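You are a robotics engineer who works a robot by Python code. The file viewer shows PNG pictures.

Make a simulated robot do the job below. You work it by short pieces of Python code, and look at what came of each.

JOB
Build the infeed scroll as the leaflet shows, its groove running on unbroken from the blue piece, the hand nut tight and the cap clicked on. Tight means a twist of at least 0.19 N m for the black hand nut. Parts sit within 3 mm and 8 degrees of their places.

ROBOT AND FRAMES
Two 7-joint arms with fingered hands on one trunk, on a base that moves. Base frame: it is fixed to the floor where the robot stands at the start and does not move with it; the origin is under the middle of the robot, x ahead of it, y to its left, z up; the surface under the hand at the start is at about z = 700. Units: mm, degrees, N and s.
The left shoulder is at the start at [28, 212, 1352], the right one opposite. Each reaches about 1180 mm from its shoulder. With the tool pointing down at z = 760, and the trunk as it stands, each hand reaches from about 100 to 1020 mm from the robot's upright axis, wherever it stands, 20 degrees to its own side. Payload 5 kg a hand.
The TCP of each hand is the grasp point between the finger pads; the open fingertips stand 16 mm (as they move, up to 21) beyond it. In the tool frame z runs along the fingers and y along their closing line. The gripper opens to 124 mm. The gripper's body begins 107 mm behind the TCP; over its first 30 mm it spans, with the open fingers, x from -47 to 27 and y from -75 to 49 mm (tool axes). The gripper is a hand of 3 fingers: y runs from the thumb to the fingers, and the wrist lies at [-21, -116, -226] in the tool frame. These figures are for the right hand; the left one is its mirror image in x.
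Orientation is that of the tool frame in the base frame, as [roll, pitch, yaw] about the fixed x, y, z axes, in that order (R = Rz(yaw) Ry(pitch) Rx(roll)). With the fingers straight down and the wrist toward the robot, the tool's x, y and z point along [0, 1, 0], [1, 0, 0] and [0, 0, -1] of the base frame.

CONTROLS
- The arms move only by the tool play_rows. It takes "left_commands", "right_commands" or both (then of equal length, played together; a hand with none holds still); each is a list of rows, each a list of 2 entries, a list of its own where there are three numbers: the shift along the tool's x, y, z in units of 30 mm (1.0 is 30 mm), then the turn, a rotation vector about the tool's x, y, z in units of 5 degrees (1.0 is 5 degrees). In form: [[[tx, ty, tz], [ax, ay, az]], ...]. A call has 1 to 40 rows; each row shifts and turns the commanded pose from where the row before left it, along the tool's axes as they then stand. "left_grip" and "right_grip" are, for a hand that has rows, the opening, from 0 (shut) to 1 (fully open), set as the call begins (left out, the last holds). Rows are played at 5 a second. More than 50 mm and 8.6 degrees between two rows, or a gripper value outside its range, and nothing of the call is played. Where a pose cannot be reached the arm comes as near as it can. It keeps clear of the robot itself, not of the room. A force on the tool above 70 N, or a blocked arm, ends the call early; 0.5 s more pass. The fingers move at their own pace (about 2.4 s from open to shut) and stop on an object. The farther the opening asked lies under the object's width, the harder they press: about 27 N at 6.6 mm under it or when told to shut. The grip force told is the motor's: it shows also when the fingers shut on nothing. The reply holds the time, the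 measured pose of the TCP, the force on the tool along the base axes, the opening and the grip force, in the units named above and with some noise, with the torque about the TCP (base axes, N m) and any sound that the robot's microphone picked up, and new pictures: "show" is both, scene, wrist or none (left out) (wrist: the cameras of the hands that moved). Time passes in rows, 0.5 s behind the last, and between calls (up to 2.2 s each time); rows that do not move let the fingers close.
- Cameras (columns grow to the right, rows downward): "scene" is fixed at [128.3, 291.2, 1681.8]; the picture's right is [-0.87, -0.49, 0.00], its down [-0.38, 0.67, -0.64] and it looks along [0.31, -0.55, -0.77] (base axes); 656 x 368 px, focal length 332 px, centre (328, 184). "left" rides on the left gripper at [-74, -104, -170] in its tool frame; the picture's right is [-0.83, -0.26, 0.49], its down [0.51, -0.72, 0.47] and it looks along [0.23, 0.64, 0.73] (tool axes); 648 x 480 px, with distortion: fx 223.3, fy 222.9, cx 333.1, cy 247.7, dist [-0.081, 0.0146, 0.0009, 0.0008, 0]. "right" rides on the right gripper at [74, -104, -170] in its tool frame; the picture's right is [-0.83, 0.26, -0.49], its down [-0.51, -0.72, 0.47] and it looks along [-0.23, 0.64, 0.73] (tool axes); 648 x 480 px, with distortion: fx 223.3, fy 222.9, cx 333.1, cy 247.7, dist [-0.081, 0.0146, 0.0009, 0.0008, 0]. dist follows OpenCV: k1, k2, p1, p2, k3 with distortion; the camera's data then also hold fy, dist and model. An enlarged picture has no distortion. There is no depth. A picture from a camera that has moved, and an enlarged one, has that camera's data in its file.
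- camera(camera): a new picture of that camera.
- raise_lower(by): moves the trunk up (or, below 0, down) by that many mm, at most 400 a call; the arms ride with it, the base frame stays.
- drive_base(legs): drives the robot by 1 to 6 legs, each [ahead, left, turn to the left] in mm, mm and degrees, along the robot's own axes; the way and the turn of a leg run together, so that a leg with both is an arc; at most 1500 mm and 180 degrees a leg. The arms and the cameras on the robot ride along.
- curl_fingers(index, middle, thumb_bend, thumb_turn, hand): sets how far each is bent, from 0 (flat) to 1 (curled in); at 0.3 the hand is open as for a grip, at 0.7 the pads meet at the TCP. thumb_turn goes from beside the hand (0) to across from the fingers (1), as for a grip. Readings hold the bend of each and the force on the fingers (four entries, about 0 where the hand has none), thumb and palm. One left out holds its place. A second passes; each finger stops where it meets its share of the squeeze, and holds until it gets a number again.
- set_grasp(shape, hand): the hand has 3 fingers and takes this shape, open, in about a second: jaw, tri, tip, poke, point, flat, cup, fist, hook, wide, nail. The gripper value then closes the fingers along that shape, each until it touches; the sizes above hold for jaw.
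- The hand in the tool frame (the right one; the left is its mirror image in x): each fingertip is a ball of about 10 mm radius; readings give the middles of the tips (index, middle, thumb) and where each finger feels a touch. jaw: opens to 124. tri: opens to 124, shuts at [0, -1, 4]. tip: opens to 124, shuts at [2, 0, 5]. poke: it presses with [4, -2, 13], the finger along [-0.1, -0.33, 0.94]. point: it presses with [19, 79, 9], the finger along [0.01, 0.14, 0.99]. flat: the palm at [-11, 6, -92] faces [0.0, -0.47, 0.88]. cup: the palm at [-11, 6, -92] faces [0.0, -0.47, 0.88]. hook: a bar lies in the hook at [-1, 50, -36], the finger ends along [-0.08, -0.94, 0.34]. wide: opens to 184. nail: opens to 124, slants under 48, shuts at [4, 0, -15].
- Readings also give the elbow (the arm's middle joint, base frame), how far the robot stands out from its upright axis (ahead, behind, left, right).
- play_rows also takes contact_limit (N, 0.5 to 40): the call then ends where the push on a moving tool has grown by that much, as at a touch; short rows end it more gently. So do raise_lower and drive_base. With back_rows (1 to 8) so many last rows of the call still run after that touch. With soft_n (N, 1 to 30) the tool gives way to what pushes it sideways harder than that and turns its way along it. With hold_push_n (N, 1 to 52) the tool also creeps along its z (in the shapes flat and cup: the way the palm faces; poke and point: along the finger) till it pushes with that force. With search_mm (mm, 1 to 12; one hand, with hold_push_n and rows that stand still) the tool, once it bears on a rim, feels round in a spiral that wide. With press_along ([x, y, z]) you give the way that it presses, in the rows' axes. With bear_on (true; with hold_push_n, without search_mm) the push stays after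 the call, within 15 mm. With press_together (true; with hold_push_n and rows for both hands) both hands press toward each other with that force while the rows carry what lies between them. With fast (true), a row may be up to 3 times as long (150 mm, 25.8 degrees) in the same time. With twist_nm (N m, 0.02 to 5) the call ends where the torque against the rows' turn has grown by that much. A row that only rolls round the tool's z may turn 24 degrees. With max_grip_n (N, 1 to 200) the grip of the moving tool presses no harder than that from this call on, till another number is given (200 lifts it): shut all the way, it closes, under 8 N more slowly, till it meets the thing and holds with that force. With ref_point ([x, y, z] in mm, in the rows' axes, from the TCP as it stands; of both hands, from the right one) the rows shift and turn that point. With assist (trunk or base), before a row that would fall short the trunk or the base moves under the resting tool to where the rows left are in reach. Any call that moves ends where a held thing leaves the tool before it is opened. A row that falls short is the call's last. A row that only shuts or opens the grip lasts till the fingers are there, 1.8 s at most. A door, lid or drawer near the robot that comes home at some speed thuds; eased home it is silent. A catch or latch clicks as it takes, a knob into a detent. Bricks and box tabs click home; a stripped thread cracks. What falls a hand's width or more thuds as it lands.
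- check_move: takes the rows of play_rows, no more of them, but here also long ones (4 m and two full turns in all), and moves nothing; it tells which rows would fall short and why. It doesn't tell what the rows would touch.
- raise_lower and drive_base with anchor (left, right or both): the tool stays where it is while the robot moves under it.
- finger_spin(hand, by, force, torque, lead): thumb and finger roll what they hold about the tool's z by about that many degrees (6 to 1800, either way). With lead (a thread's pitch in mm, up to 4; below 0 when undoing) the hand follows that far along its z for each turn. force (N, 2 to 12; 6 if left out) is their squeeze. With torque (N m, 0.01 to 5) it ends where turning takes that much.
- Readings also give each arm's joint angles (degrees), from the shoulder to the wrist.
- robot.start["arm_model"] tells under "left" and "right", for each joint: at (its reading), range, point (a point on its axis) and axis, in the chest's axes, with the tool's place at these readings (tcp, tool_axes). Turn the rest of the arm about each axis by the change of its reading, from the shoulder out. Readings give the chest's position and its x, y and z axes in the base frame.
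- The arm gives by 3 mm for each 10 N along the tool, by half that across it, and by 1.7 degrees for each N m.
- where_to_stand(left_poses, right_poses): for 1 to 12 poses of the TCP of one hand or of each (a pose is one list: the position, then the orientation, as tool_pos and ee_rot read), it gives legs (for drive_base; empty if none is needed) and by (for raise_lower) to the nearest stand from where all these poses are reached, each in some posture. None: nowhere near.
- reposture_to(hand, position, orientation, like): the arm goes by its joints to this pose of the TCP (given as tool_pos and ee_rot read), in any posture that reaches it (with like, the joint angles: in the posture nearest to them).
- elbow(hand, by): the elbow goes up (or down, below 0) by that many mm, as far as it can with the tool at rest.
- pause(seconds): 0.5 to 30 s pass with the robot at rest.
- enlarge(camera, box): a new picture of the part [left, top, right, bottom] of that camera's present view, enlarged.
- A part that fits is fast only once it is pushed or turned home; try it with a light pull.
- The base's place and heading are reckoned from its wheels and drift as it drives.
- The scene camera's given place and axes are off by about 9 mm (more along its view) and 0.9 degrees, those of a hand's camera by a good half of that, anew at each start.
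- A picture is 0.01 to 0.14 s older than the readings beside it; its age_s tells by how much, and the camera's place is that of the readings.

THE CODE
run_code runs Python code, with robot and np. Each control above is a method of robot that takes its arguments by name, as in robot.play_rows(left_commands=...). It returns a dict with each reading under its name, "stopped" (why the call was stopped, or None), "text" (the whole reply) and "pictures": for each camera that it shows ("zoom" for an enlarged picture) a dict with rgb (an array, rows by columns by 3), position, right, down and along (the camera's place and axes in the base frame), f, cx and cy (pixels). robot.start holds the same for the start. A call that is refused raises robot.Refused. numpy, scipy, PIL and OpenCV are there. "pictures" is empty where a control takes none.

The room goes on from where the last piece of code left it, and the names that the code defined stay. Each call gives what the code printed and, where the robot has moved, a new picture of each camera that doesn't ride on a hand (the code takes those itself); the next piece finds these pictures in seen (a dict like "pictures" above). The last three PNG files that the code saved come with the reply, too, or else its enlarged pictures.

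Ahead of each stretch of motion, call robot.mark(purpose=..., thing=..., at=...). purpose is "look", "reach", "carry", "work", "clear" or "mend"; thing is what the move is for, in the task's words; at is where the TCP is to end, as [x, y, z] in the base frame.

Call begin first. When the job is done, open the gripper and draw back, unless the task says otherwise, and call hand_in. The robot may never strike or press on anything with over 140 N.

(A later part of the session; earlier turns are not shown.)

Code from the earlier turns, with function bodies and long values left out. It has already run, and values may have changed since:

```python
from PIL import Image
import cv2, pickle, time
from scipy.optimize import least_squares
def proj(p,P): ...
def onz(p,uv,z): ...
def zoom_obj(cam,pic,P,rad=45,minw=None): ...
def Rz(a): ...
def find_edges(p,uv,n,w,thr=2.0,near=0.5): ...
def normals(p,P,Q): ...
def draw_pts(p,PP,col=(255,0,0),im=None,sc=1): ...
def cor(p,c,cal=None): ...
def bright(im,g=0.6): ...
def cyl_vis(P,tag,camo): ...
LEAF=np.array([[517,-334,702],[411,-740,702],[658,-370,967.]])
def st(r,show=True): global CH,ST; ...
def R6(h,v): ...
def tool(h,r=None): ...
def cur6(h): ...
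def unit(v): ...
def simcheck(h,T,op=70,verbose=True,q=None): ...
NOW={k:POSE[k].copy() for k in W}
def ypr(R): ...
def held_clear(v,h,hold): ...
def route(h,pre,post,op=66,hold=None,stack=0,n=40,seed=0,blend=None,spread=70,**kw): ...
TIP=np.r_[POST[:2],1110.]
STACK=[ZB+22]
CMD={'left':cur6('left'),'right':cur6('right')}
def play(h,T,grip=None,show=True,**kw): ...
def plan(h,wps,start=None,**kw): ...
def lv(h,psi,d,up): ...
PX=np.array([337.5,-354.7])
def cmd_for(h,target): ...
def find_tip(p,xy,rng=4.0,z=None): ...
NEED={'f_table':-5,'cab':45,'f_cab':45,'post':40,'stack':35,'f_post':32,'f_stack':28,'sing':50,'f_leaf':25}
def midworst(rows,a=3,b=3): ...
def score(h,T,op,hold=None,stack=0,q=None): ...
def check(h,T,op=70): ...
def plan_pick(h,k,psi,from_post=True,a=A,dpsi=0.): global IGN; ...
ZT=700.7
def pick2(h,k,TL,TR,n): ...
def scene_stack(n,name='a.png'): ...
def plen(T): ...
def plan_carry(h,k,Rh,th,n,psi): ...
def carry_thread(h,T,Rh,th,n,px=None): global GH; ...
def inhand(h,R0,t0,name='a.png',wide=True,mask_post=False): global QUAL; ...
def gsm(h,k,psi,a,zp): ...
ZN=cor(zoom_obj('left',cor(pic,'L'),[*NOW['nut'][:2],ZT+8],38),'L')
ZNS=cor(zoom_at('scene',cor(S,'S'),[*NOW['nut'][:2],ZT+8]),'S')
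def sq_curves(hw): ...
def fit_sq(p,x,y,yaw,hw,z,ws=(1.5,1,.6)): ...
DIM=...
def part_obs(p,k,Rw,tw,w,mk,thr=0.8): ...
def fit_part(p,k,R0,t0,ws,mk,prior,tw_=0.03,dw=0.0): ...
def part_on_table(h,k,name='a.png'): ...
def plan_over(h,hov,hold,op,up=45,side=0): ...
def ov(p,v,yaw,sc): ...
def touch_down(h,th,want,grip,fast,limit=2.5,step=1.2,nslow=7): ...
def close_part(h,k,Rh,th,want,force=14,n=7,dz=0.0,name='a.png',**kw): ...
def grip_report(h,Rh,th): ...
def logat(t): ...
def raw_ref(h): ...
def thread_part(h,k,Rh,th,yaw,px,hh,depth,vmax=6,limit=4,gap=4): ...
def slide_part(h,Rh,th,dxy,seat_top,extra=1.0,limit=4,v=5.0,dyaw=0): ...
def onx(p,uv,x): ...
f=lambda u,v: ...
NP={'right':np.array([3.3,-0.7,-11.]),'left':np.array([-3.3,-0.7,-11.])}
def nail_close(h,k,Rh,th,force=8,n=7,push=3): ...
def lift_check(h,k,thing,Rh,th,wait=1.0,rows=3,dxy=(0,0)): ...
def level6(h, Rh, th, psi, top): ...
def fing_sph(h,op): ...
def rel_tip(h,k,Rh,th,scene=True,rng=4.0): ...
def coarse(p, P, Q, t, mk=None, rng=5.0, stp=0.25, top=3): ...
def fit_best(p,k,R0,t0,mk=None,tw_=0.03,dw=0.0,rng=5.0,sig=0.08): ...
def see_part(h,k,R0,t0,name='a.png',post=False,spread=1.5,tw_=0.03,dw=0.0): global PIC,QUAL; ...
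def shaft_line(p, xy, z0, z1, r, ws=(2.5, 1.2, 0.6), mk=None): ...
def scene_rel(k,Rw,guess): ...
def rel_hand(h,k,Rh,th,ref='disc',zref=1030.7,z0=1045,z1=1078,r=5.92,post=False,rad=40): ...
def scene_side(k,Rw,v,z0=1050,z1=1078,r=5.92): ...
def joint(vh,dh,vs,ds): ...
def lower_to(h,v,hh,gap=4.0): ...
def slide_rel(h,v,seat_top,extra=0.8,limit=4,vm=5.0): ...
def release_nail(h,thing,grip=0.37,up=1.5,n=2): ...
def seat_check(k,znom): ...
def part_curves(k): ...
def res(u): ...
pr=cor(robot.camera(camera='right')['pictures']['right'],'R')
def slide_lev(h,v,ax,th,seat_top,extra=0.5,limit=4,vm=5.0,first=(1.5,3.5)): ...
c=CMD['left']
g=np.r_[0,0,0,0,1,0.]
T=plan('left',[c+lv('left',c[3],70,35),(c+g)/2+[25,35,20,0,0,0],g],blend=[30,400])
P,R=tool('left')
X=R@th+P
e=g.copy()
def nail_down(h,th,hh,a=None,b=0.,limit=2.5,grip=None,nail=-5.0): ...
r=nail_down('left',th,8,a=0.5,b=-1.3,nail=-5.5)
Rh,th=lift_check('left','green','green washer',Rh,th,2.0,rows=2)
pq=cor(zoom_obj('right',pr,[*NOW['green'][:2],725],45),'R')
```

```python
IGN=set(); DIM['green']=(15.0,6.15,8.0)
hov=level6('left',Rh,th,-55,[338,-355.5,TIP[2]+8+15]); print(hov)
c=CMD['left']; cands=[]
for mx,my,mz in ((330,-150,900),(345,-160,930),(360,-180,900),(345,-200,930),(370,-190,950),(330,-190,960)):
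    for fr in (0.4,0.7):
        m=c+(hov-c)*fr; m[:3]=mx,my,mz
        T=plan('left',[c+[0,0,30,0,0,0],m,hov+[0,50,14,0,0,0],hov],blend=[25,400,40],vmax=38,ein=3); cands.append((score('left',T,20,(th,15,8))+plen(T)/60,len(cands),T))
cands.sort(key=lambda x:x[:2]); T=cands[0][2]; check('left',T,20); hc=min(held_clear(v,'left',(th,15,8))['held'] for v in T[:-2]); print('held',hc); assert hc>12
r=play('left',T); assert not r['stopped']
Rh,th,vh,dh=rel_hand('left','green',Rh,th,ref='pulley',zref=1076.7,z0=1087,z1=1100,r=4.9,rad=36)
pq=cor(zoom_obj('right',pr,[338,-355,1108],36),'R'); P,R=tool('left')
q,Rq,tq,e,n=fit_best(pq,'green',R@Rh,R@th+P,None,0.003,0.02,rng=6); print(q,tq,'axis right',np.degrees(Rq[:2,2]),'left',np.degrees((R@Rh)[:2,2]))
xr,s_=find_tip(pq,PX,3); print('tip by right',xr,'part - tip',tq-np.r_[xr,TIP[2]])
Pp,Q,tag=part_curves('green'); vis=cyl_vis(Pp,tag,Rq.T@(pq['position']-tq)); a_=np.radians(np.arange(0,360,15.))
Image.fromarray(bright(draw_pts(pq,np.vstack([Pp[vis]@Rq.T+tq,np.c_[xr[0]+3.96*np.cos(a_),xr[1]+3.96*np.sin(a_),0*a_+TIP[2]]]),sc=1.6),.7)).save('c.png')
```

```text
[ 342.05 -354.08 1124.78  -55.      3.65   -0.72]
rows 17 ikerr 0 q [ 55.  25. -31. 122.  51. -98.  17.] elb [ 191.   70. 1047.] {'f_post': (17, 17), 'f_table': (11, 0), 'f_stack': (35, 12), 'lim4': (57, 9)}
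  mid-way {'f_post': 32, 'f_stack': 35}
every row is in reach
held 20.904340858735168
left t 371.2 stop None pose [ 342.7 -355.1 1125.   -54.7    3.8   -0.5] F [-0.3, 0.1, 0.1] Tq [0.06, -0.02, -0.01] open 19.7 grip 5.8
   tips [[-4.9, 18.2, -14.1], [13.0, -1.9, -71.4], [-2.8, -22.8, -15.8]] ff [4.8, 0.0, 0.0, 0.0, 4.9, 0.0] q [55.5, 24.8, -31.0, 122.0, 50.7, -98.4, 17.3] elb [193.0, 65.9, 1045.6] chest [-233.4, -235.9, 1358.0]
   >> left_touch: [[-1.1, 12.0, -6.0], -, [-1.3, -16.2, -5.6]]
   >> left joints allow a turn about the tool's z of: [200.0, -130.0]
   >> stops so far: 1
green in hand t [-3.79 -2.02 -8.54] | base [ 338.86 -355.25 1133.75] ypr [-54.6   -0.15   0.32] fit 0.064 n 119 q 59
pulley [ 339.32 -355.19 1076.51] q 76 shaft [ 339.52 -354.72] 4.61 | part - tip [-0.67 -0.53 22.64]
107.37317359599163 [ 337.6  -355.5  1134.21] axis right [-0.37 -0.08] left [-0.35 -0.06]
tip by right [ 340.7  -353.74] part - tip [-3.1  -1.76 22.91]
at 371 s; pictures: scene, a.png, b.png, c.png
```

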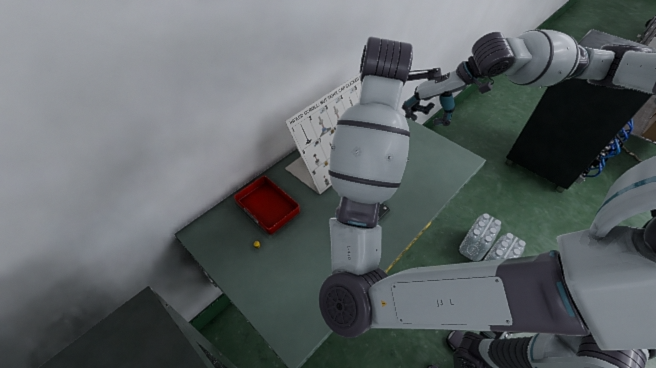

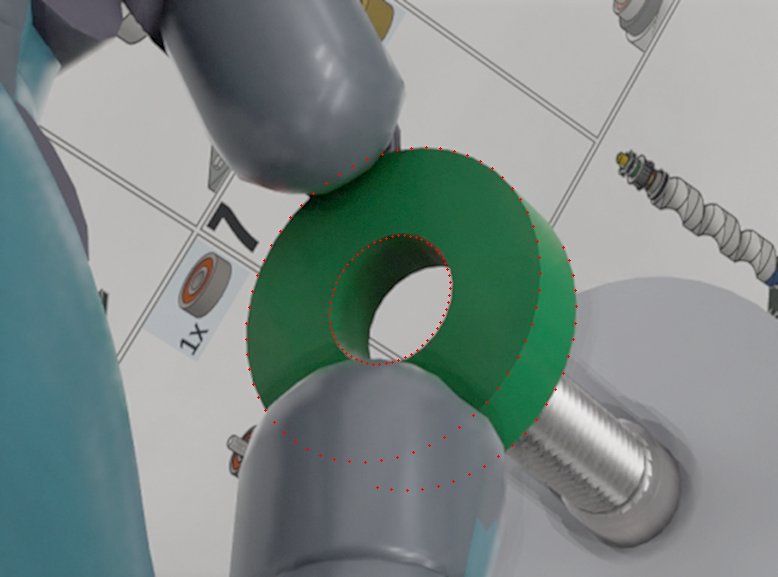

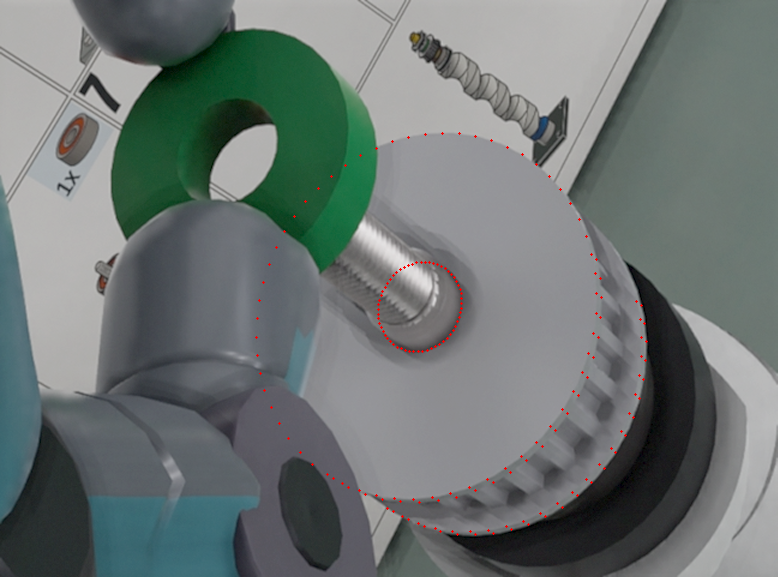

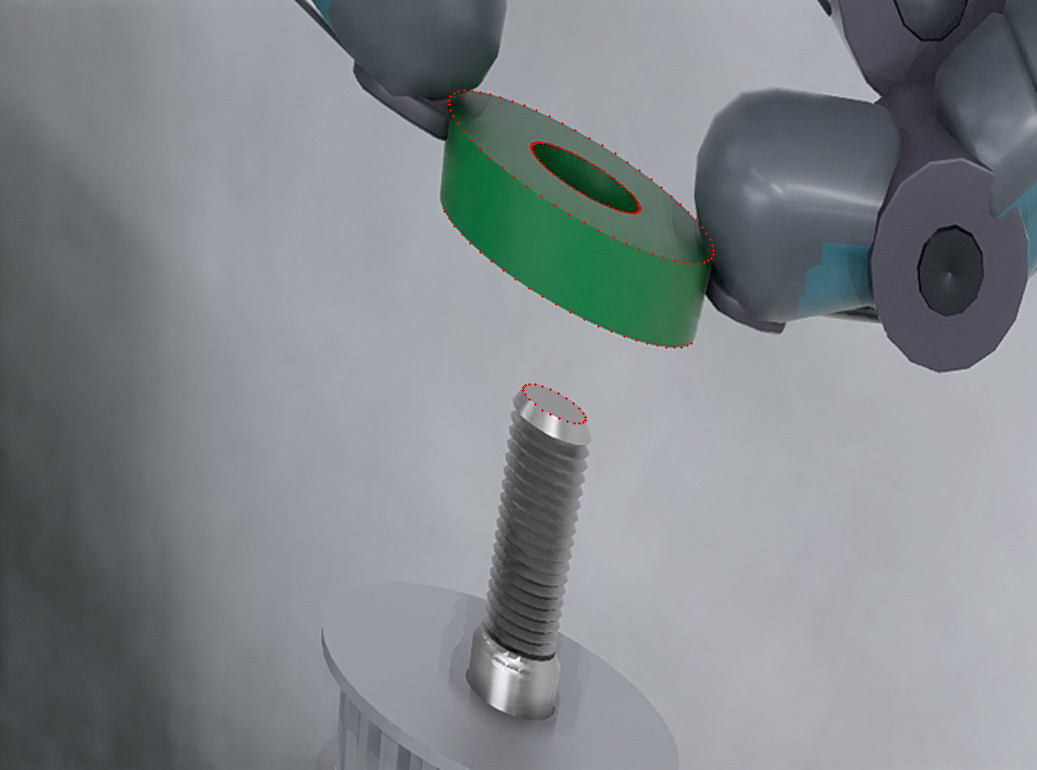

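```python
r=slide_rel('left',np.array([-0.65,-0.15,22.6]),1084.7,extra=0.3,limit=3)
pq=cor(zoom_obj('right',pr,[338,-355,1090],36),'R'); Image.fromarray(cv2.resize(bright(pq['rgb'],.7),None,fx=1.4,fy=1.4,interpolation=cv2.INTER_CUBIC)).save('c.png')
```

```text
rows 13 way 49.5
left t 373.9 stop stopped in row 11 (left hand): the force on the tool changed by as much as was asked; the commanded pose now lies on the row's line, as far along as the tool got pose [ 343.8 -355.7 1080.8  -54.7    3.8   -0.5] F [-0.1, -0.4, 0.4] Tq [0.03, 0.03, -0.02] open 19.5 grip 6.1
   tips [[-4.9, 18.2, -14.1], [13.0, -1.9, -71.4], [-2.8, -22.8, -15.8]] ff [5.2, 0.0, 0.0, 0.0, 4.4, 0.0] q [51.5, 26.0, -32.2, 121.6, 48.2, -94.2, 15.5] elb [169.9, 79.2, 1027.0] chest [-233.6, -236.0, 1358.0]
   >> left_touch: [[-2.1, 12.3, -6.2], -, [-0.9, -16.3, -6.1]]
   >> left joints allow a turn about the tool's z of: [200.0, -130.0]
   >> stops so far: 1
   >> stopped in row 11 (left hand): the force on the tool changed by as much as was asked; the commanded pose now lies on the row's line, as far along as the tool got
went 44.0
at 374 s; pictures: scene, c.png
```

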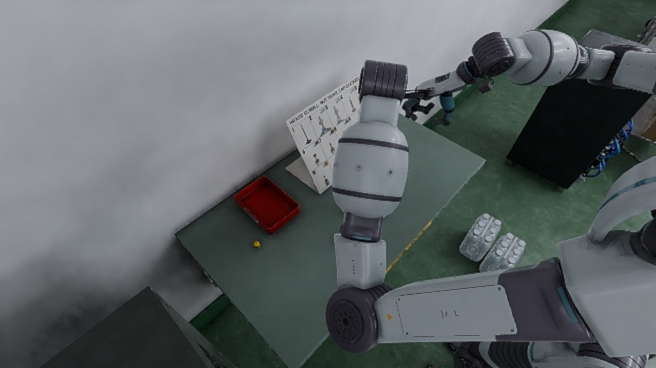

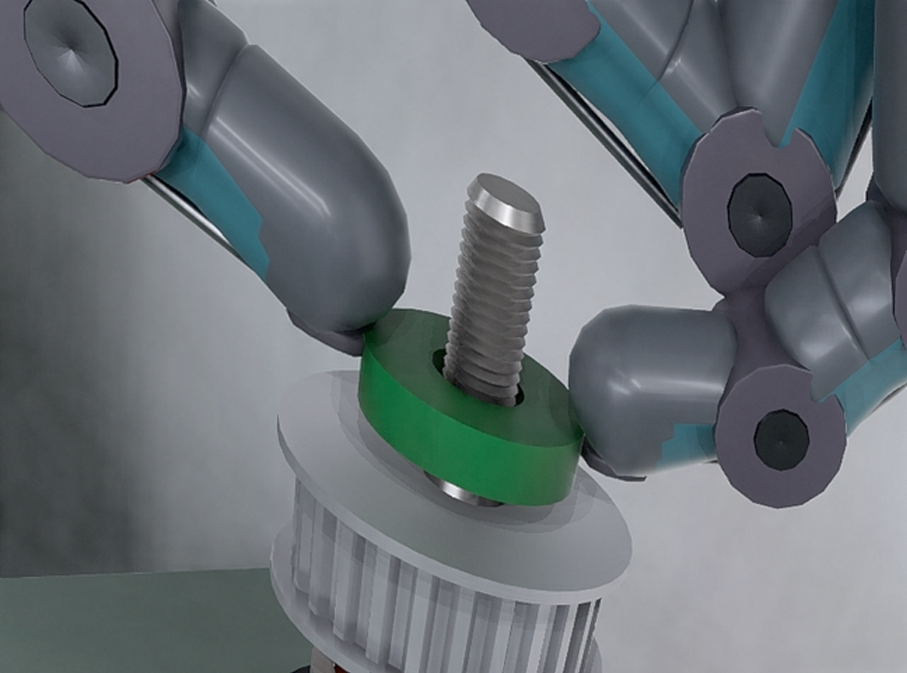

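```python
Rh,th,vh,dh=rel_hand('left','green',Rh,th,ref='pulley',zref=1076.7,z0=1,z1=0,post=True,rad=36)
P,R=tool('left'); pq=cor(zoom_obj('right',pr,[338,-355,1090],36),'R')
q,Rq,tq,e,n=fit_best(pq,'green',R@Rh,R@th+P,None,0.01,0.05,rng=5); xr,s_=find_tip(pq,[340.7,-353.7],1); vr=tq-np.r_[xr,TIP[2]]; print('right: across',vr[:2]@[.56,-.83],'left: across',vh[:2]@[.56,-.83],'along',vh[:2]@[.83,.56],'tilt',np.degrees(Rq[:2,2]))
assert np.hypot(*vh[:2])<1.8
v=vh.copy(); c=CMD['left']; D=v[2]+TIP[2]-1084.7+0.3; print(D)
T=np.array([c]+[c+np.r_[-v[:2]*min(1,i/1.5),-D*f_,0,0,0] for i,f_ in zip(range(1,6),(.15,.4,.65,.87,1))])
r=play('left',T,contact_limit=6)
pq=cor(zoom_obj('right',pr,[338,-355,1090],36),'R'); Image.fromarray(cv2.resize(bright(pq['rgb'],.7),None,fx=1.4,fy=1.4,interpolation=cv2.INTER_CUBIC)).save('c.png')
```

```text
green in hand t [-4.35 -3.02 -9.35] | base [ 338.97 -355.32 1090.39] ypr [-54.6   -0.08  -0.04] fit 0.047 n 88 q 47
pulley [ 338.9  -355.59 1076.8 ] q 50 shaft [ 338.9  -355.59] 0 | part - tip [  0.07   0.28 -21.  ]
right: across -0.4008416443890517 left: across -0.19128625672064004 along 0.21030074345332767 tilt [ 0.16 -0.22]
5.896146404131332
left t 375.2 stop None pose [ 342.9 -356.3 1074.7  -54.7    3.8   -0.5] F [-0.7, 0.3, 1.1] Tq [-0.04, 0.02, 0.02] open 19.5 grip 5.7
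   tips [[-4.9, 18.2, -14.1], [13.0, -1.9, -71.4], [-2.8, -22.8, -15.8]] ff [5.4, 0.0, 0.0, 0.0, 4.9, 0.0] q [50.9, 26.1, -32.4, 121.5, 47.9, -93.6, 15.2] elb [166.2, 81.7, 1024.9] chest [-233.5, -236.0, 1358.0]
   >> left_touch: [[-1.9, 12.4, -5.7], -, [-1.4, -16.7, -5.6]]
   >> left joints allow a turn about the tool's z of: [200.0, -130.0]
   >> stops so far: 1
at 375 s; pictures: scene, a.png, b.png, c.png
```

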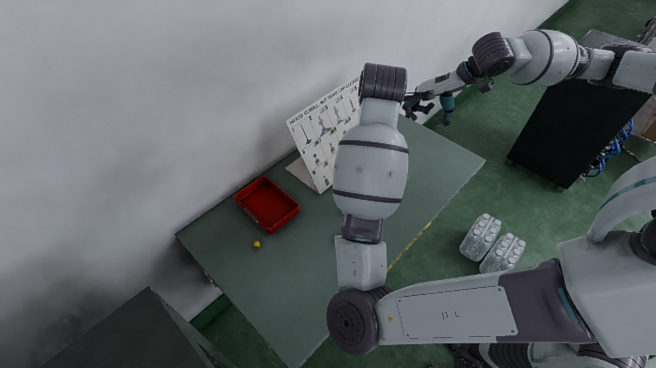

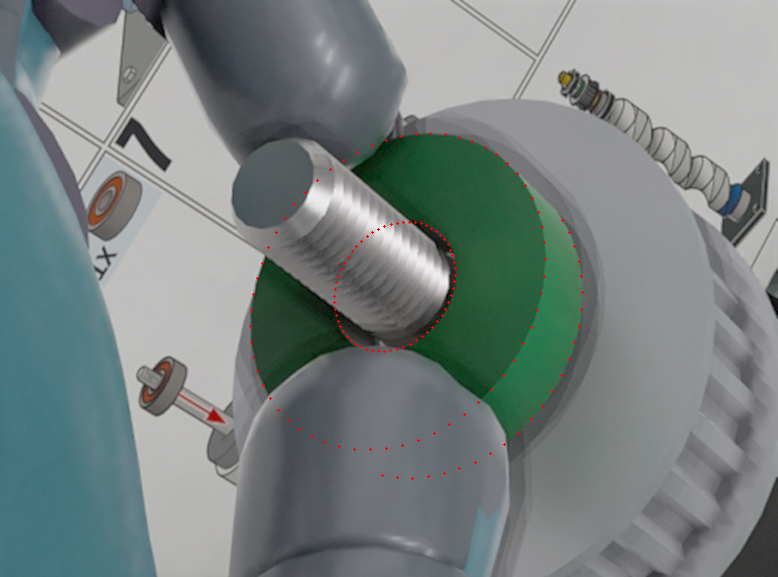

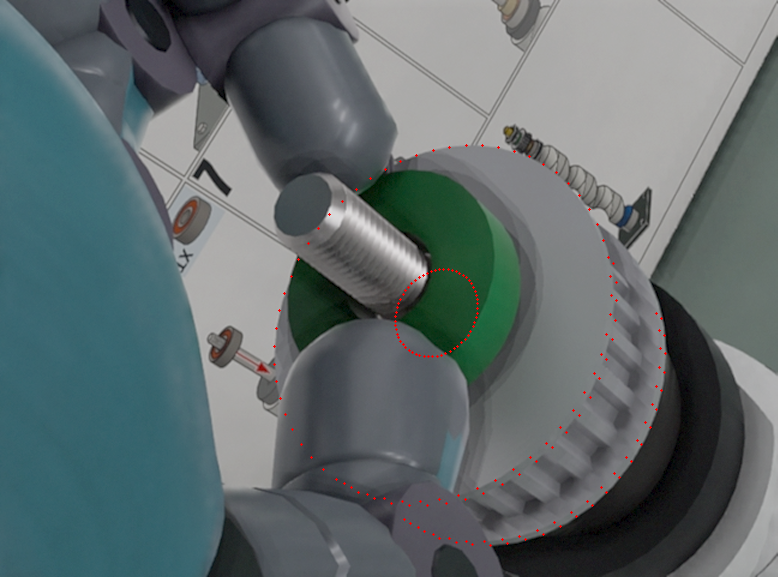

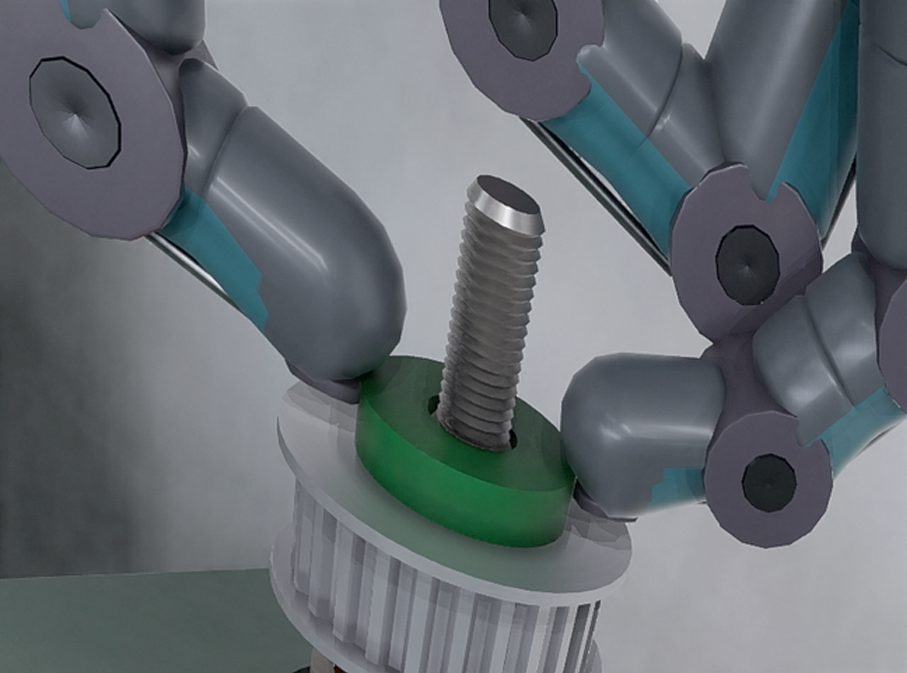

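```python
release_nail('left','green washer',grip=0.33,up=1.5,n=3); STACK[0]=1084.7
def nut_curves(r0,r1,r2,ri,hh):
    def ring(ph,z): rr=r0+r1*np.cos(6*ph)+r2*np.cos(12*ph); return np.c_[rr*np.cos(ph),rr*np.sin(ph),0*ph+z]
    ph=np.radians(np.arange(0,360,3.)); pb=np.radians(np.arange(0,360,9.)); bore=lambda a:np.c_[ri*np.cos(a),ri*np.sin(a),0*a]
    return np.vstack([ring(ph,0),bore(pb),ring(ph,-hh)]),np.vstack([ring(ph+.003,0),bore(pb+.003),ring(ph+.003,-hh)]),np.r_[0*ph,0*pb+1,0*ph+2]
def cyl_vis(P,tag,camo):
    ok=(P[:,:2]*(camo[:2]-P[:,:2])).sum(1)>0.2*np.hypot(*P[:,:2].T)*np.hypot(*(camo[:2]-P[:,:2]).T)
    if len(P)==280:   # star: keep the foot only where it faces the camera squarely
        ok=(P[:,:2]*(camo[:2]-P[:,:2])).sum(1)>0.55*np.hypot(*P[:,:2].T)*np.hypot(*(camo[:2]-P[:,:2]).T)
    return (tag<2)|ok
def fit_nut(ps,v,ws=(2.5,1.5,1,.6,.4)):
    v=np.array(v,float); k=len(ps)
    for w in ws:
        O=[]
        for i,p in enumerate(ps):
            P,Q,tag=nut_curves(*v[1:6]); Rw=Rz(v[0]); t=np.r_[v[6+2*i:8+2*i],ZT+v[5]+(1.2 if i==0 else 0)]; uv,n=normals(p,P@Rw.T+t,Q@Rw.T+t); ppm=p['f']/np.dot(t-p['position'],p['along'])
            e,ok=find_edges(p,uv,n,max(2,w*ppm),thr=.5); ok&=cyl_vis(P,tag,Rw.T@(p['position']-t)); O.append((p,ok,e[ok],n[ok],ppm))
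        f=lambda u:np.concatenate([((proj(p,nut_curves(*u[1:6])[0][ok]@Rz(u[0]).T+np.r_[u[6+2*i:8+2*i],ZT+u[5]+(1.2 if i==0 else 0)])-e)*n).sum(1)/ppm for i,(p,ok,e,n,ppm) in enumerate(O)])
        s=least_squares(f,v,loss='cauchy',f_scale=w/5); v=s.x
    return v,np.median(np.abs(s.fun))
c1=onz(ZN,np.array([[310,200.]]),ZT+16)[0]; lob=onz(ZN,np.array([[447,205.]]),ZT+16)[0]; yw=np.degrees(np.arctan2(*(lob-c1)[1::-1])); print(c1,yw,np.linalg.norm(lob-c1))
v,e=fit_nut([ZN,ZNS],[yw,18.5,2.5,0,5.3,15,*c1[:2],*NOW['nut'][:2]]); print(v,e); NUT=tuple(v[1:6]); NOW['nut']=np.array([*v[8:10],v[0]%60])
P_,Q_,tag=nut_curves(*NUT); Rw=Rz(v[0]); t=np.r_[v[6:8],ZT+v[5]+1.2]; Image.fromarray(bright(draw_pts(ZN,P_[cyl_vis(P_,tag,Rw.T@(ZN['position']-t))]@Rw.T+t,sc=1.6),.45)).save('a.png')
```

```text
left t 376.2 stop None pose [ 343.9 -355.1 1075.8  -54.7    3.8   -0.5] F [-0.3, -0.5, 0.0] Tq [0.01, -0.01, -0.05] open 37.4 grip 0.1
   tips [[-3.3, 28.6, -13.9], [12.6, -3.5, -64.2], [-3.7, -32.1, -15.3]] ff [0.0, 0.0, 0.1, 0.0, 0.0, 0.0] q [51.0, 26.1, -32.3, 121.6, 47.9, -93.7, 15.3] elb [167.6, 80.7, 1022.4] chest [-233.5, -236.0, 1358.0]
   >> left_mean force: [-0.19, -0.19, 0.3]
   >> right_mean force: [0.12, 0.04, -0.11]
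   >> left joints allow a turn about the tool's z of: [200.0, -130.0]
   >> stops so far: 1
[ 356.71 -209.59  716.7 ] -87.63513462252148 21.277388152756
[ -87.85   19.1     2.2     0.02    5.34   15.55  356.01 -209.55  355.37 -211.74] 0.056206519718764746
at 376 s; pictures: scene, a.png
```

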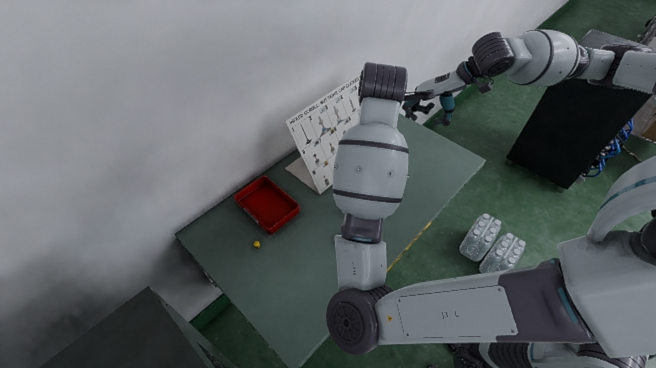

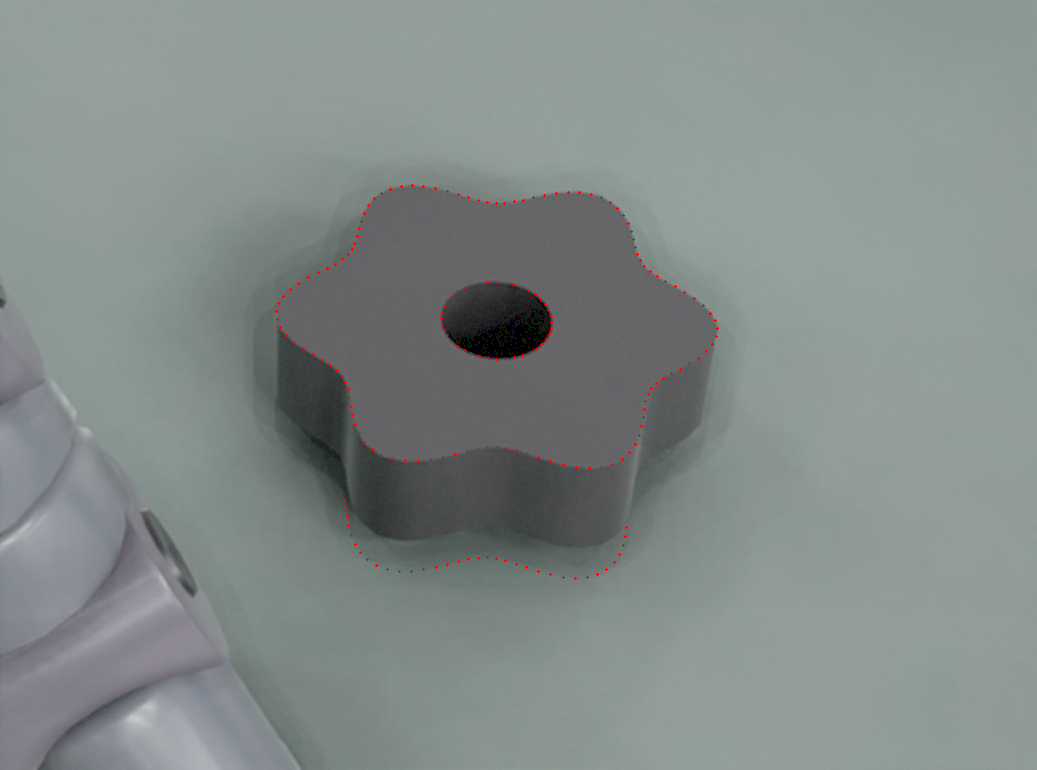

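```python
def fit_nut(ps,v,ws=(2.5,1.5,1,.6,.4)):
    v=np.array(v,float)
    for w in ws:
        O=[]; tt=lambda u,i:np.r_[u[7:9]+(u[9:11] if i==0 else 0),ZT+u[6]+(1.2 if i==0 else 0)]
        for i,p in enumerate(ps):
            P,Q,tag=nut_curves(*v[1:6]); Rw=Rz(v[0]); t=tt(v,i); uv,n=normals(p,P@Rw.T+t,Q@Rw.T+t); ppm=p['f']/np.dot(t-p['position'],p['along'])
            e,ok=find_edges(p,uv,n,max(2,w*ppm),thr=.5); ok&=cyl_vis(P,tag,Rw.T@(p['position']-t)); O.append((p,ok,e[ok],n[ok],ppm))
        f=lambda u:np.concatenate([((proj(p,nut_curves(*u[1:6])[0][ok]@Rz(u[0]).T+tt(u,i))-e)*n).sum(1)/ppm for i,(p,ok,e,n,ppm) in enumerate(O)]+[u[9:11]*0.03])
        s=least_squares(f,v,loss='cauchy',f_scale=w/5); v=s.x
    return v,np.median(np.abs(s.fun))
v,e=fit_nut([ZN,ZNS],[-87.85,19.1,2.2,0,5.3,11.2,15.55,355.37,-211.74,.6,2.2],ws=(1,.6,.4)); print(v,e)
NUT=tuple(v[1:6]); HN=v[6]; NOW['nut']=np.array([*v[7:9],v[0]%60])
pr=cor(robot.camera(camera='right')['pictures']['right'],'R')
a_=LEAF[1]-LEAF[0]; b_=LEAF[2]-LEAF[0]
z=zoom_obj('right',pr,LEAF[0]+a_*0.88+b_*0.47,55); Image.fromarray(cv2.resize(bright(z['rgb'],.7),None,fx=1.5,fy=1.5,interpolation=cv2.INTER_CUBIC)).save('a.png')
z=zoom_obj('right',pr,[*NOW['nut'][:2],ZT+8],45); Image.fromarray(cv2.resize(bright(z['rgb'],.45),None,fx=1.5,fy=1.5,interpolation=cv2.INTER_CUBIC)).save('b.png')
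pl=cor(robot.camera(camera='left')['pictures']['left'],'L'); z=zoom_obj('left',pl,LEAF[0]+a_*0.1+b_*0.17,55); Image.fromarray(cv2.resize(bright(z['rgb'],.7),None,fx=1.5,fy=1.5,interpolation=cv2.INTER_CUBIC)).save('c.png')
```

```text
[ -87.87   18.98    2.17    0.01    5.3    10.96   17.25  354.98 -210.85   -0.75    1.35] 0.04229962225558752
at 376 s; pictures: a.png, b.png, c.png
```

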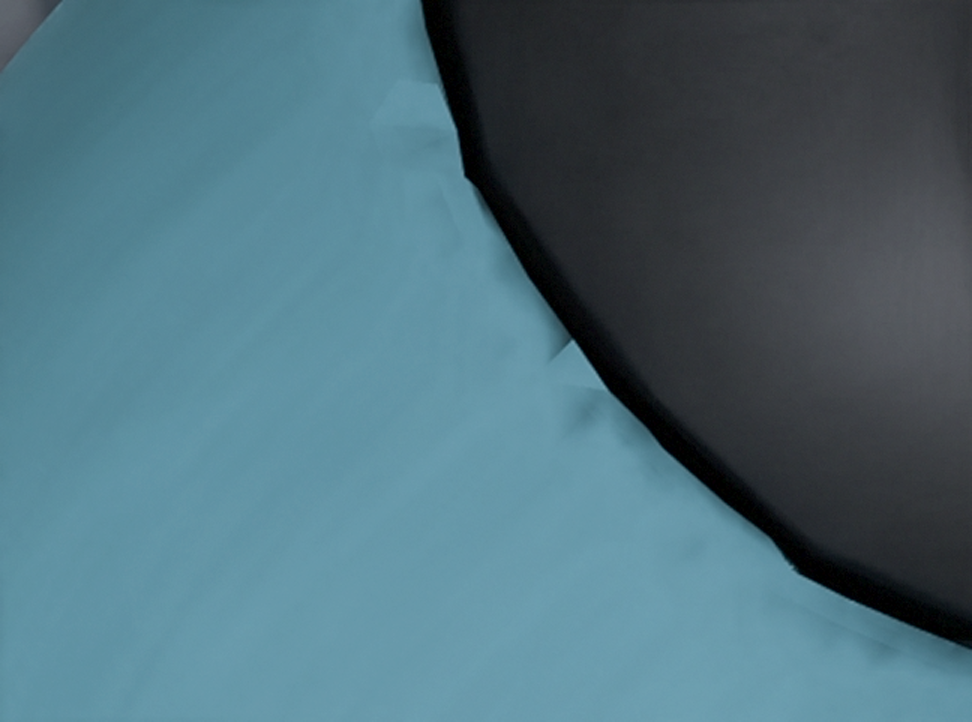

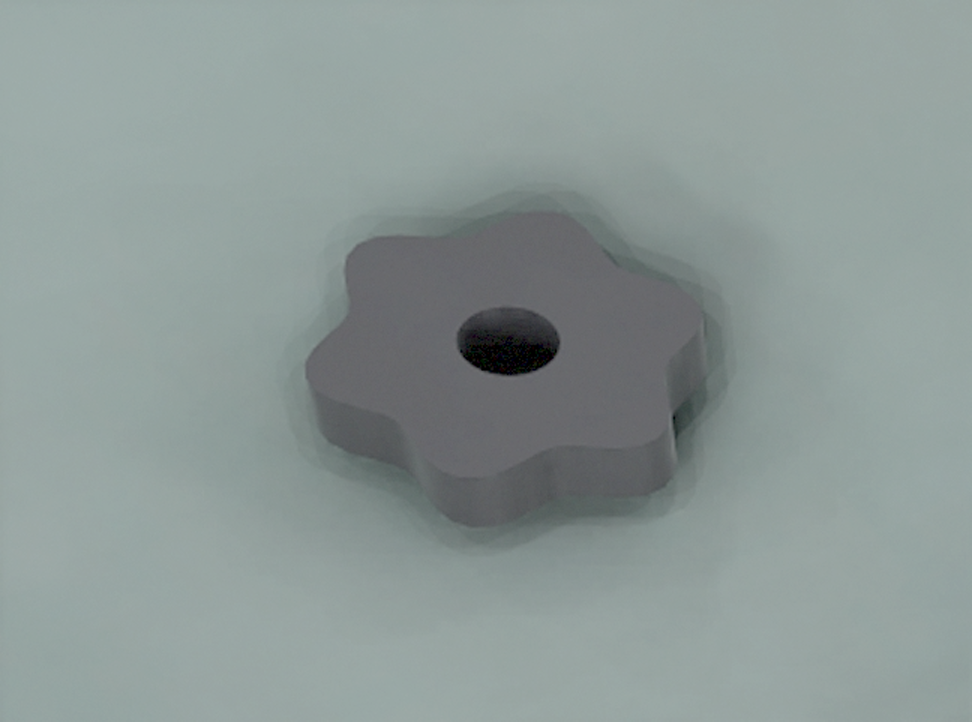

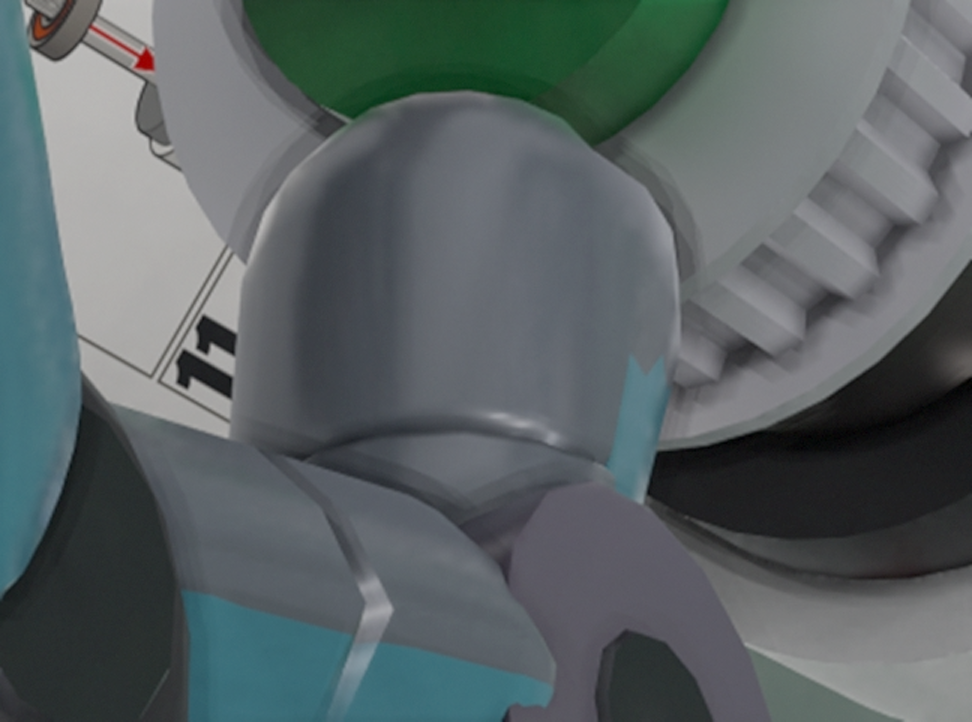

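```python
HN=16.5; NUT=(19.0,2.17,0.0,5.3,11.0)
def part_on_table(h,k,name='a.png'):
    P,R=tool(h); hh=HN if k=='nut' else DIM[k][2]; tw=np.r_[NOW[k][:2],ZT+hh]
    Ra,ta=see_part(h,k,R.T@Rz(NOW[k][2]),R.T@(tw-P),name,spread=2.5,tw_=0.1); print('   off by',R@ta+P-tw); return Ra,ta
print(NOW['nut']); IGN={'nut'}; c=CMD['left']
g=np.r_[NOW['nut'][:2]+[1.8,0],ZT+17,2.1,0,0]
NEED.update(post=45,stack=45)
T=route('left',[c+lv('left',c[3],70,30)],[g+[0,0,50,0,0,0]],op=45,blend=[30,400],n=40); q,_,_=check('left',T,45)
q,_,_=simcheck('left',np.array([T[-1],g]),60,q=q)
hov=np.array([339,-356,TIP[2]+25,-30,0,0.]); T2=plan('left',[g+[0,10,45,0,0,0],(g+hov)/2+[10,50,60,0,0,0],hov+[0,50,14,0,0,0],hov],start=g,blend=[30,400,40]); q,_,_=simcheck('left',T2,36,q=q)
for psi in range(-30,-271,-30):
    Ts=np.array([hov+[0,0,-10,psi+30+d,0,0] for d in (20,10,0)]); print(psi,end=' '); q,_,_=simcheck('left',Ts,40,q=q)
```

```text
[ 354.98 -210.85   32.13]
route cost 13.3 [0.  0.  0.  0.5]
rows 12 ikerr 0 q [ 19.  27. -31. 114.  -3. -81.  53.] elb [-43. 140. 923.] {'post': (68, 12), 'stack': (47, 12), 'f_post': (2, 0), 'f_table': (69, 12), 'f_stack': (-6, 0)}
  mid-way {'f_stack': 39}
every row is in reach
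rows 1 ikerr 0 q [ 18.  26. -32. 108.  -5. -75.  54.] elb [-55. 136. 919.] {'post': (68, 0), 'stack': (47, 0), 'f_table': (1, 1), 'f_plate': (58, 1)}
rows 14 ikerr 0 q [  56.   19.  -34.  126.   30. -112.   36.] elb [ 196.   20. 1040.] {'post': (68, 0), 'stack': (47, 0), 'f_post': (31, 14), 'f_table': (19, 0), 'f_stack': (33, 10), 'f_plate': (58, 0), 'lim6': (10, 11)}
-30 rows 2 ikerr 0 q [ 70.  34. -53. 126.  43. -99.  53.] elb [ 243.  113. 1147.] {'f_post': (23, 0), 'f_stack': (43, 0), 'lim6': (11, 0)}
-60 rows 2 ikerr 0 q [ 70.  38. -51. 122.  61. -83.  23.] elb [ 235.  148. 1159.] {'f_post': (23, 0), 'f_stack': (43, 0)}
-90 rows 2 ikerr 0 q [ 72.  38. -51. 114.  81. -80. -11.] elb [ 241.  145. 1168.] {'f_post': (23, 0), 'f_stack': (43, 0)}
-120 rows 2 ikerr 0 q [ 75.  34. -52. 104.  97. -89. -42.] elb [ 258.  108. 1175.] {'f_post': (23, 0), 'f_stack': (43, 0)}
-150 rows 2 ikerr 0 q [  78.   28.  -54.   95.  106. -103.  -68.] elb [ 277.   57. 1187.] {'f_post': (24, 0), 'f_stack': (43, 0), 'lim6': (59, 2)}
-180 rows 2 ikerr 0 q [  86.   24.  -66.   89.  113. -113.  -93.] elb [ 299.   21. 1238.] {'f_post': (24, 0), 'f_stack': (43, 0), 'lim6': (10, 1)}
-210 rows 2 ikerr 0 q [ 103.   22.  -90.   88.  120. -113. -124.] elb [ 315.   -4. 1353.] {'f_post': (24, 0), 'f_stack': (43, 0), 'lim6': (10, 0)}
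-240 rows 2 ikerr 0 q [ 113.   18. -104.   92.  116. -113. -153.] elb [ 310.  -36. 1428.] {'f_post': (24, 0), 'f_stack': (43, 0), 'lim6': (11, 0)}
-270 rows 2 ikerr 26 q [ 116.   17. -105.  102.  103. -113. -170.] elb [ 307.  -38. 1445.] {'f_post': (24, 0), 'f_stack': (43, 0), 'lim6': (10, 2)}
at 376 s; pictures: scene
```

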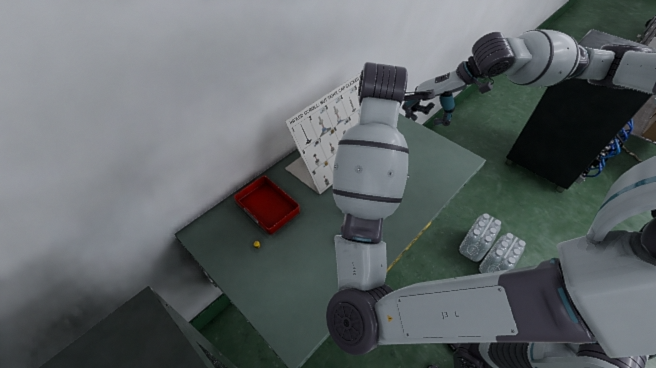

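```python
robot.mark(purpose='reach',thing='black hand nut',at=g[:3].tolist())
r=play('left',T); assert not r['stopped']
r=st(robot.set_grasp(shape='tip',hand='left'))
Rh,th=part_on_table('left','nut','a.png'); seat_check('green',1084.7)
P,R=tool('left'); X=R@th+P; assert np.linalg.norm(X[:2]-NOW['nut'][:2])<5
yw=ypr(R@Rh)[0]; e=np.r_[0.5*(X[:2]+NOW['nut'][:2])+[1.8,0],ZT+21,(yw-30+30)%60-30,0,-1.5]; print(e)
e=CMD['left']+0.5*((e-CMD['left'])+(cmd_for('left',e)-CMD['left']))
r=play('left',plan('left',[e],n=7,eout=3),grip=0.42); assert not r['stopped']
Rh,th=part_on_table('left','nut','b.png'); grip_report('left',Rh,th)
```

```text
left t 379.2 stop None pose [ 358.1 -210.8  765.4    1.9    0.1   -0.2] F [0.0, -0.6, -0.4] Tq [0.0, -0.01, -0.02] open 40.7 grip 0.1
   tips [[-3.7, 31.4, -14.1], [12.7, -4.5, -56.7], [-3.3, -32.4, -16.5]] ff [0.1, 0.0, 0.0, 0.1, 0.1, 0.0] q [18.6, 26.1, -29.8, 113.7, -3.2, -80.3, 51.9] elb [-45.2, 136.2, 917.5] chest [-233.5, -236.0, 1358.0]
   >> left joints allow a turn about the tool's z of: [250.0, -100.0]
   >> stops so far: 1
nut in hand t [ 1.07 -3.36 47.08] | base [ 354.88 -210.01  718.51] ypr [32.35 -0.1   0.19] fit 0.042 n 141 q 98
   off by [-0.11  0.84  1.31]
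green on the axis at [ 338.06 -356.38 1083.27] nominal 1084.7 q 69 tilt [-0.2  -0.47]
[ 356.73 -210.43  721.7     2.35    0.     -1.5 ]
left t 382.2 stop None pose [ 355.8 -210.   723.2    2.5   -0.2   -1.5] F [-0.9, 0.0, -0.1] Tq [-0.01, 0.0, -0.01] open 53.5 grip 3.1
   tips [[0.3, 35.6, 4.8], [12.7, -4.5, -56.7], [-0.5, -38.8, 4.0]] ff [0.0, 0.1, 0.0, 0.0, 0.1, 0.0] q [16.8, 25.4, -31.1, 109.3, -7.2, -74.7, 54.4] elb [-58.6, 133.1, 914.0] chest [-232.6, -234.5, 1357.6]
   >> left joints allow a turn about the tool's z of: [250.0, -120.0]
   >> stops so far: 1
nut in hand t [-0.97  0.61  6.31] | base [ 356.62 -210.91  716.91] ypr [32.34 -0.19  0.09] fit 0.040 n 167 q 121
   off by [ 1.63 -0.06 -0.29]
  tips over top face [2.4, 62.9, 1.4] touch None
at 382 s; pictures: scene, a.png, b.png
```

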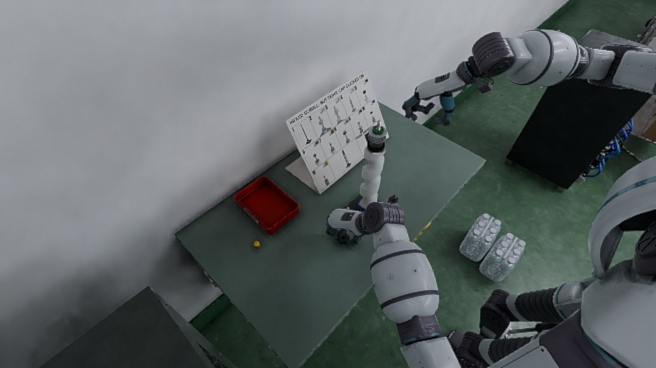

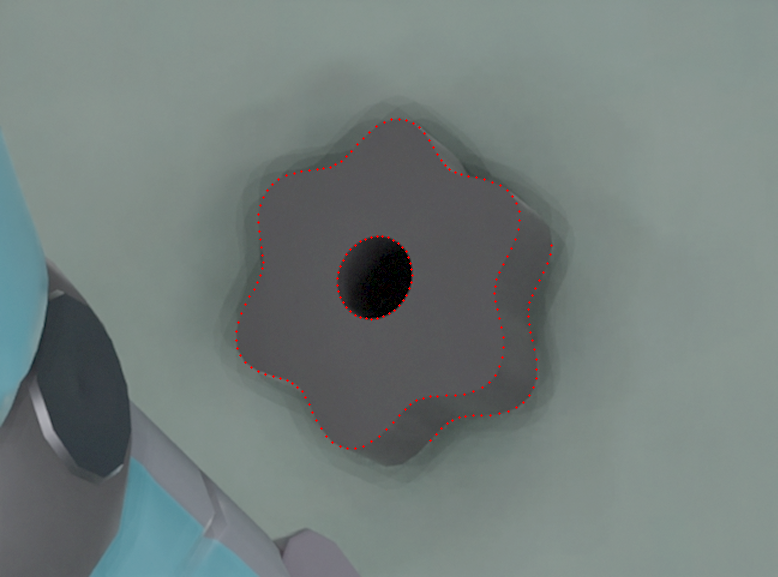

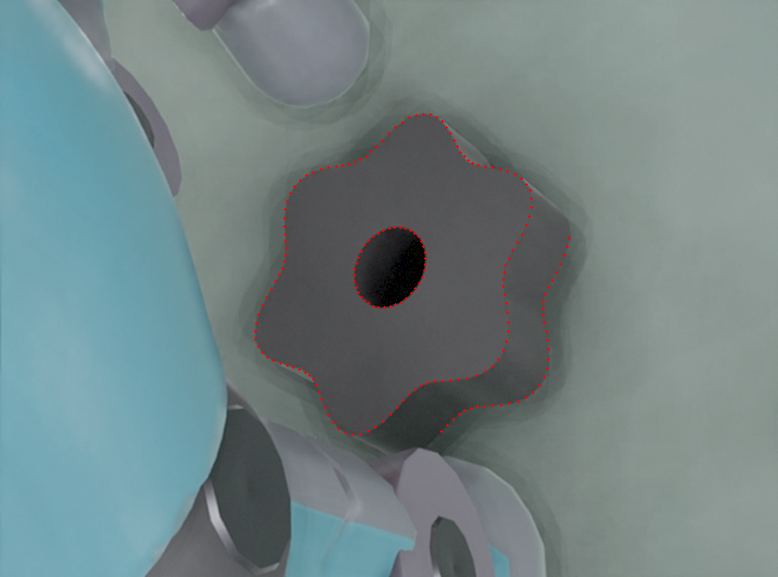

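```python
def touch_down(h,th,want,grip,fast,limit=2.5,step=1.2,nslow=7,drot=(0,0,0)):
    P,R=tool(h); d=R@(th-want); print('offset',d); assert np.hypot(*d[:2])<8
    c=CMD[h]; zs=[-fast*0.55,-fast]+[-fast-step*i for i in range(1,nslow+1)]
    T=np.array([c]+[c+np.r_[d[:2]*min(1,(i+1)/1.8),z,np.array(drot)*min(1,(i+1)/1.8)] for i,z in enumerate(zs)])
    return play(h,T,grip=grip,contact_limit=limit)
r=touch_down('left',0.5*(th+[0,-1.0,6.3]),np.array([0,-1.6,6.3]),None,4.0,nslow=5,drot=(-0.2,0.2,1.5))
Rh,th=part_on_table('left','nut','b.png'); grip_report('left',Rh,th)
assert np.hypot(th[0],th[1]+1.6)<4 and th[2]<2.5
Rh,th=close_part('left','nut',Rh,th,np.array([0,-1.6,th[2]]),force=12,n=8,dz=0.3)
```

```text
offset [ 1.43 -0.42  0.03]
left t 384.0 stop stopped in row 6 (left hand): the force on the tool changed by as much as was asked; the commanded pose now lies on the row's line, as far along as the tool got pose [ 358.7 -208.5  715.6    2.1    0.3   -0.3] F [-0.7, 0.6, -0.3] Tq [0.01, 0.02, -0.01] open 52.3 grip 0.2
   tips [[-0.7, 35.8, 4.9], [12.8, -4.0, -55.9], [0.2, -37.4, 4.0]] ff [0.0, 0.0, 0.0, 0.0, 0.4, 0.0] q [17.1, 25.5, -30.7, 108.3, -5.2, -74.0, 53.6] elb [-58.8, 135.9, 914.3] chest [-232.5, -234.5, 1357.6]
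   >> left_touch: [-, -, [-4.9, -42.3, 15.7]]
   >> left joints allow a turn about the tool's z of: [250.0, -120.0]
   >> stops so far: 1
   >> stopped in row 6 (left hand): the force on the tool changed by as much as was asked; the commanded pose now lies on the row's line, as far along as the tool got
nut in hand t [-2.99 -1.62 -1.52] | base [ 357.18 -211.54  717.13] ypr [32.18 -0.19  0.01] fit 0.037 n 145 q 102
   off by [ 2.2  -0.69 -0.07]
  tips over top face [-6.3, 54.3, -5.6] touch [None, None, [-4.9, -42.3, 15.7]]
left t 386.0 stop None pose [ 358.4 -211.   716.9    2.     0.3   -0.4] F [-0.2, -0.7, 0.9] Tq [-0.01, 0.02, 0.0] open 35.6 grip 12.0
   tips [[-1.1, 26.4, 5.1], [12.9, -5.4, -67.9], [0.4, -28.6, 3.5]] ff [10.5, 0.0, 0.0, 0.0, 11.1, 0.0] q [17.2, 25.3, -30.9, 108.2, -5.4, -74.0, 53.7] elb [-57.7, 131.5, 915.4] chest [-232.5, -234.5, 1357.6]
   >> left_mean force: [-0.03, -0.05, 0.53]
   >> left_touch: [[-0.1, 20.2, 5.0], -, [-1.2, -20.5, 3.6]]
   >> right_mean force: [0.05, 0.01, -0.08]
   >> left joints allow a turn about the tool's z of: [250.0, -120.0]
   >> stops so far: 1
nut in hand t [ 1.05  1.09 -1.54] | base [ 359.44 -209.91  718.44] ypr [34.25  0.09  0.14] fit 0.045 n 143 q 89
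  tips over top face [-6.4, 66.2, -5.3] touch [[-0.1, 20.2, 5.0], None, [-1.2, -20.5, 3.6]]
at 386 s; pictures: scene, b.png, a.png
```

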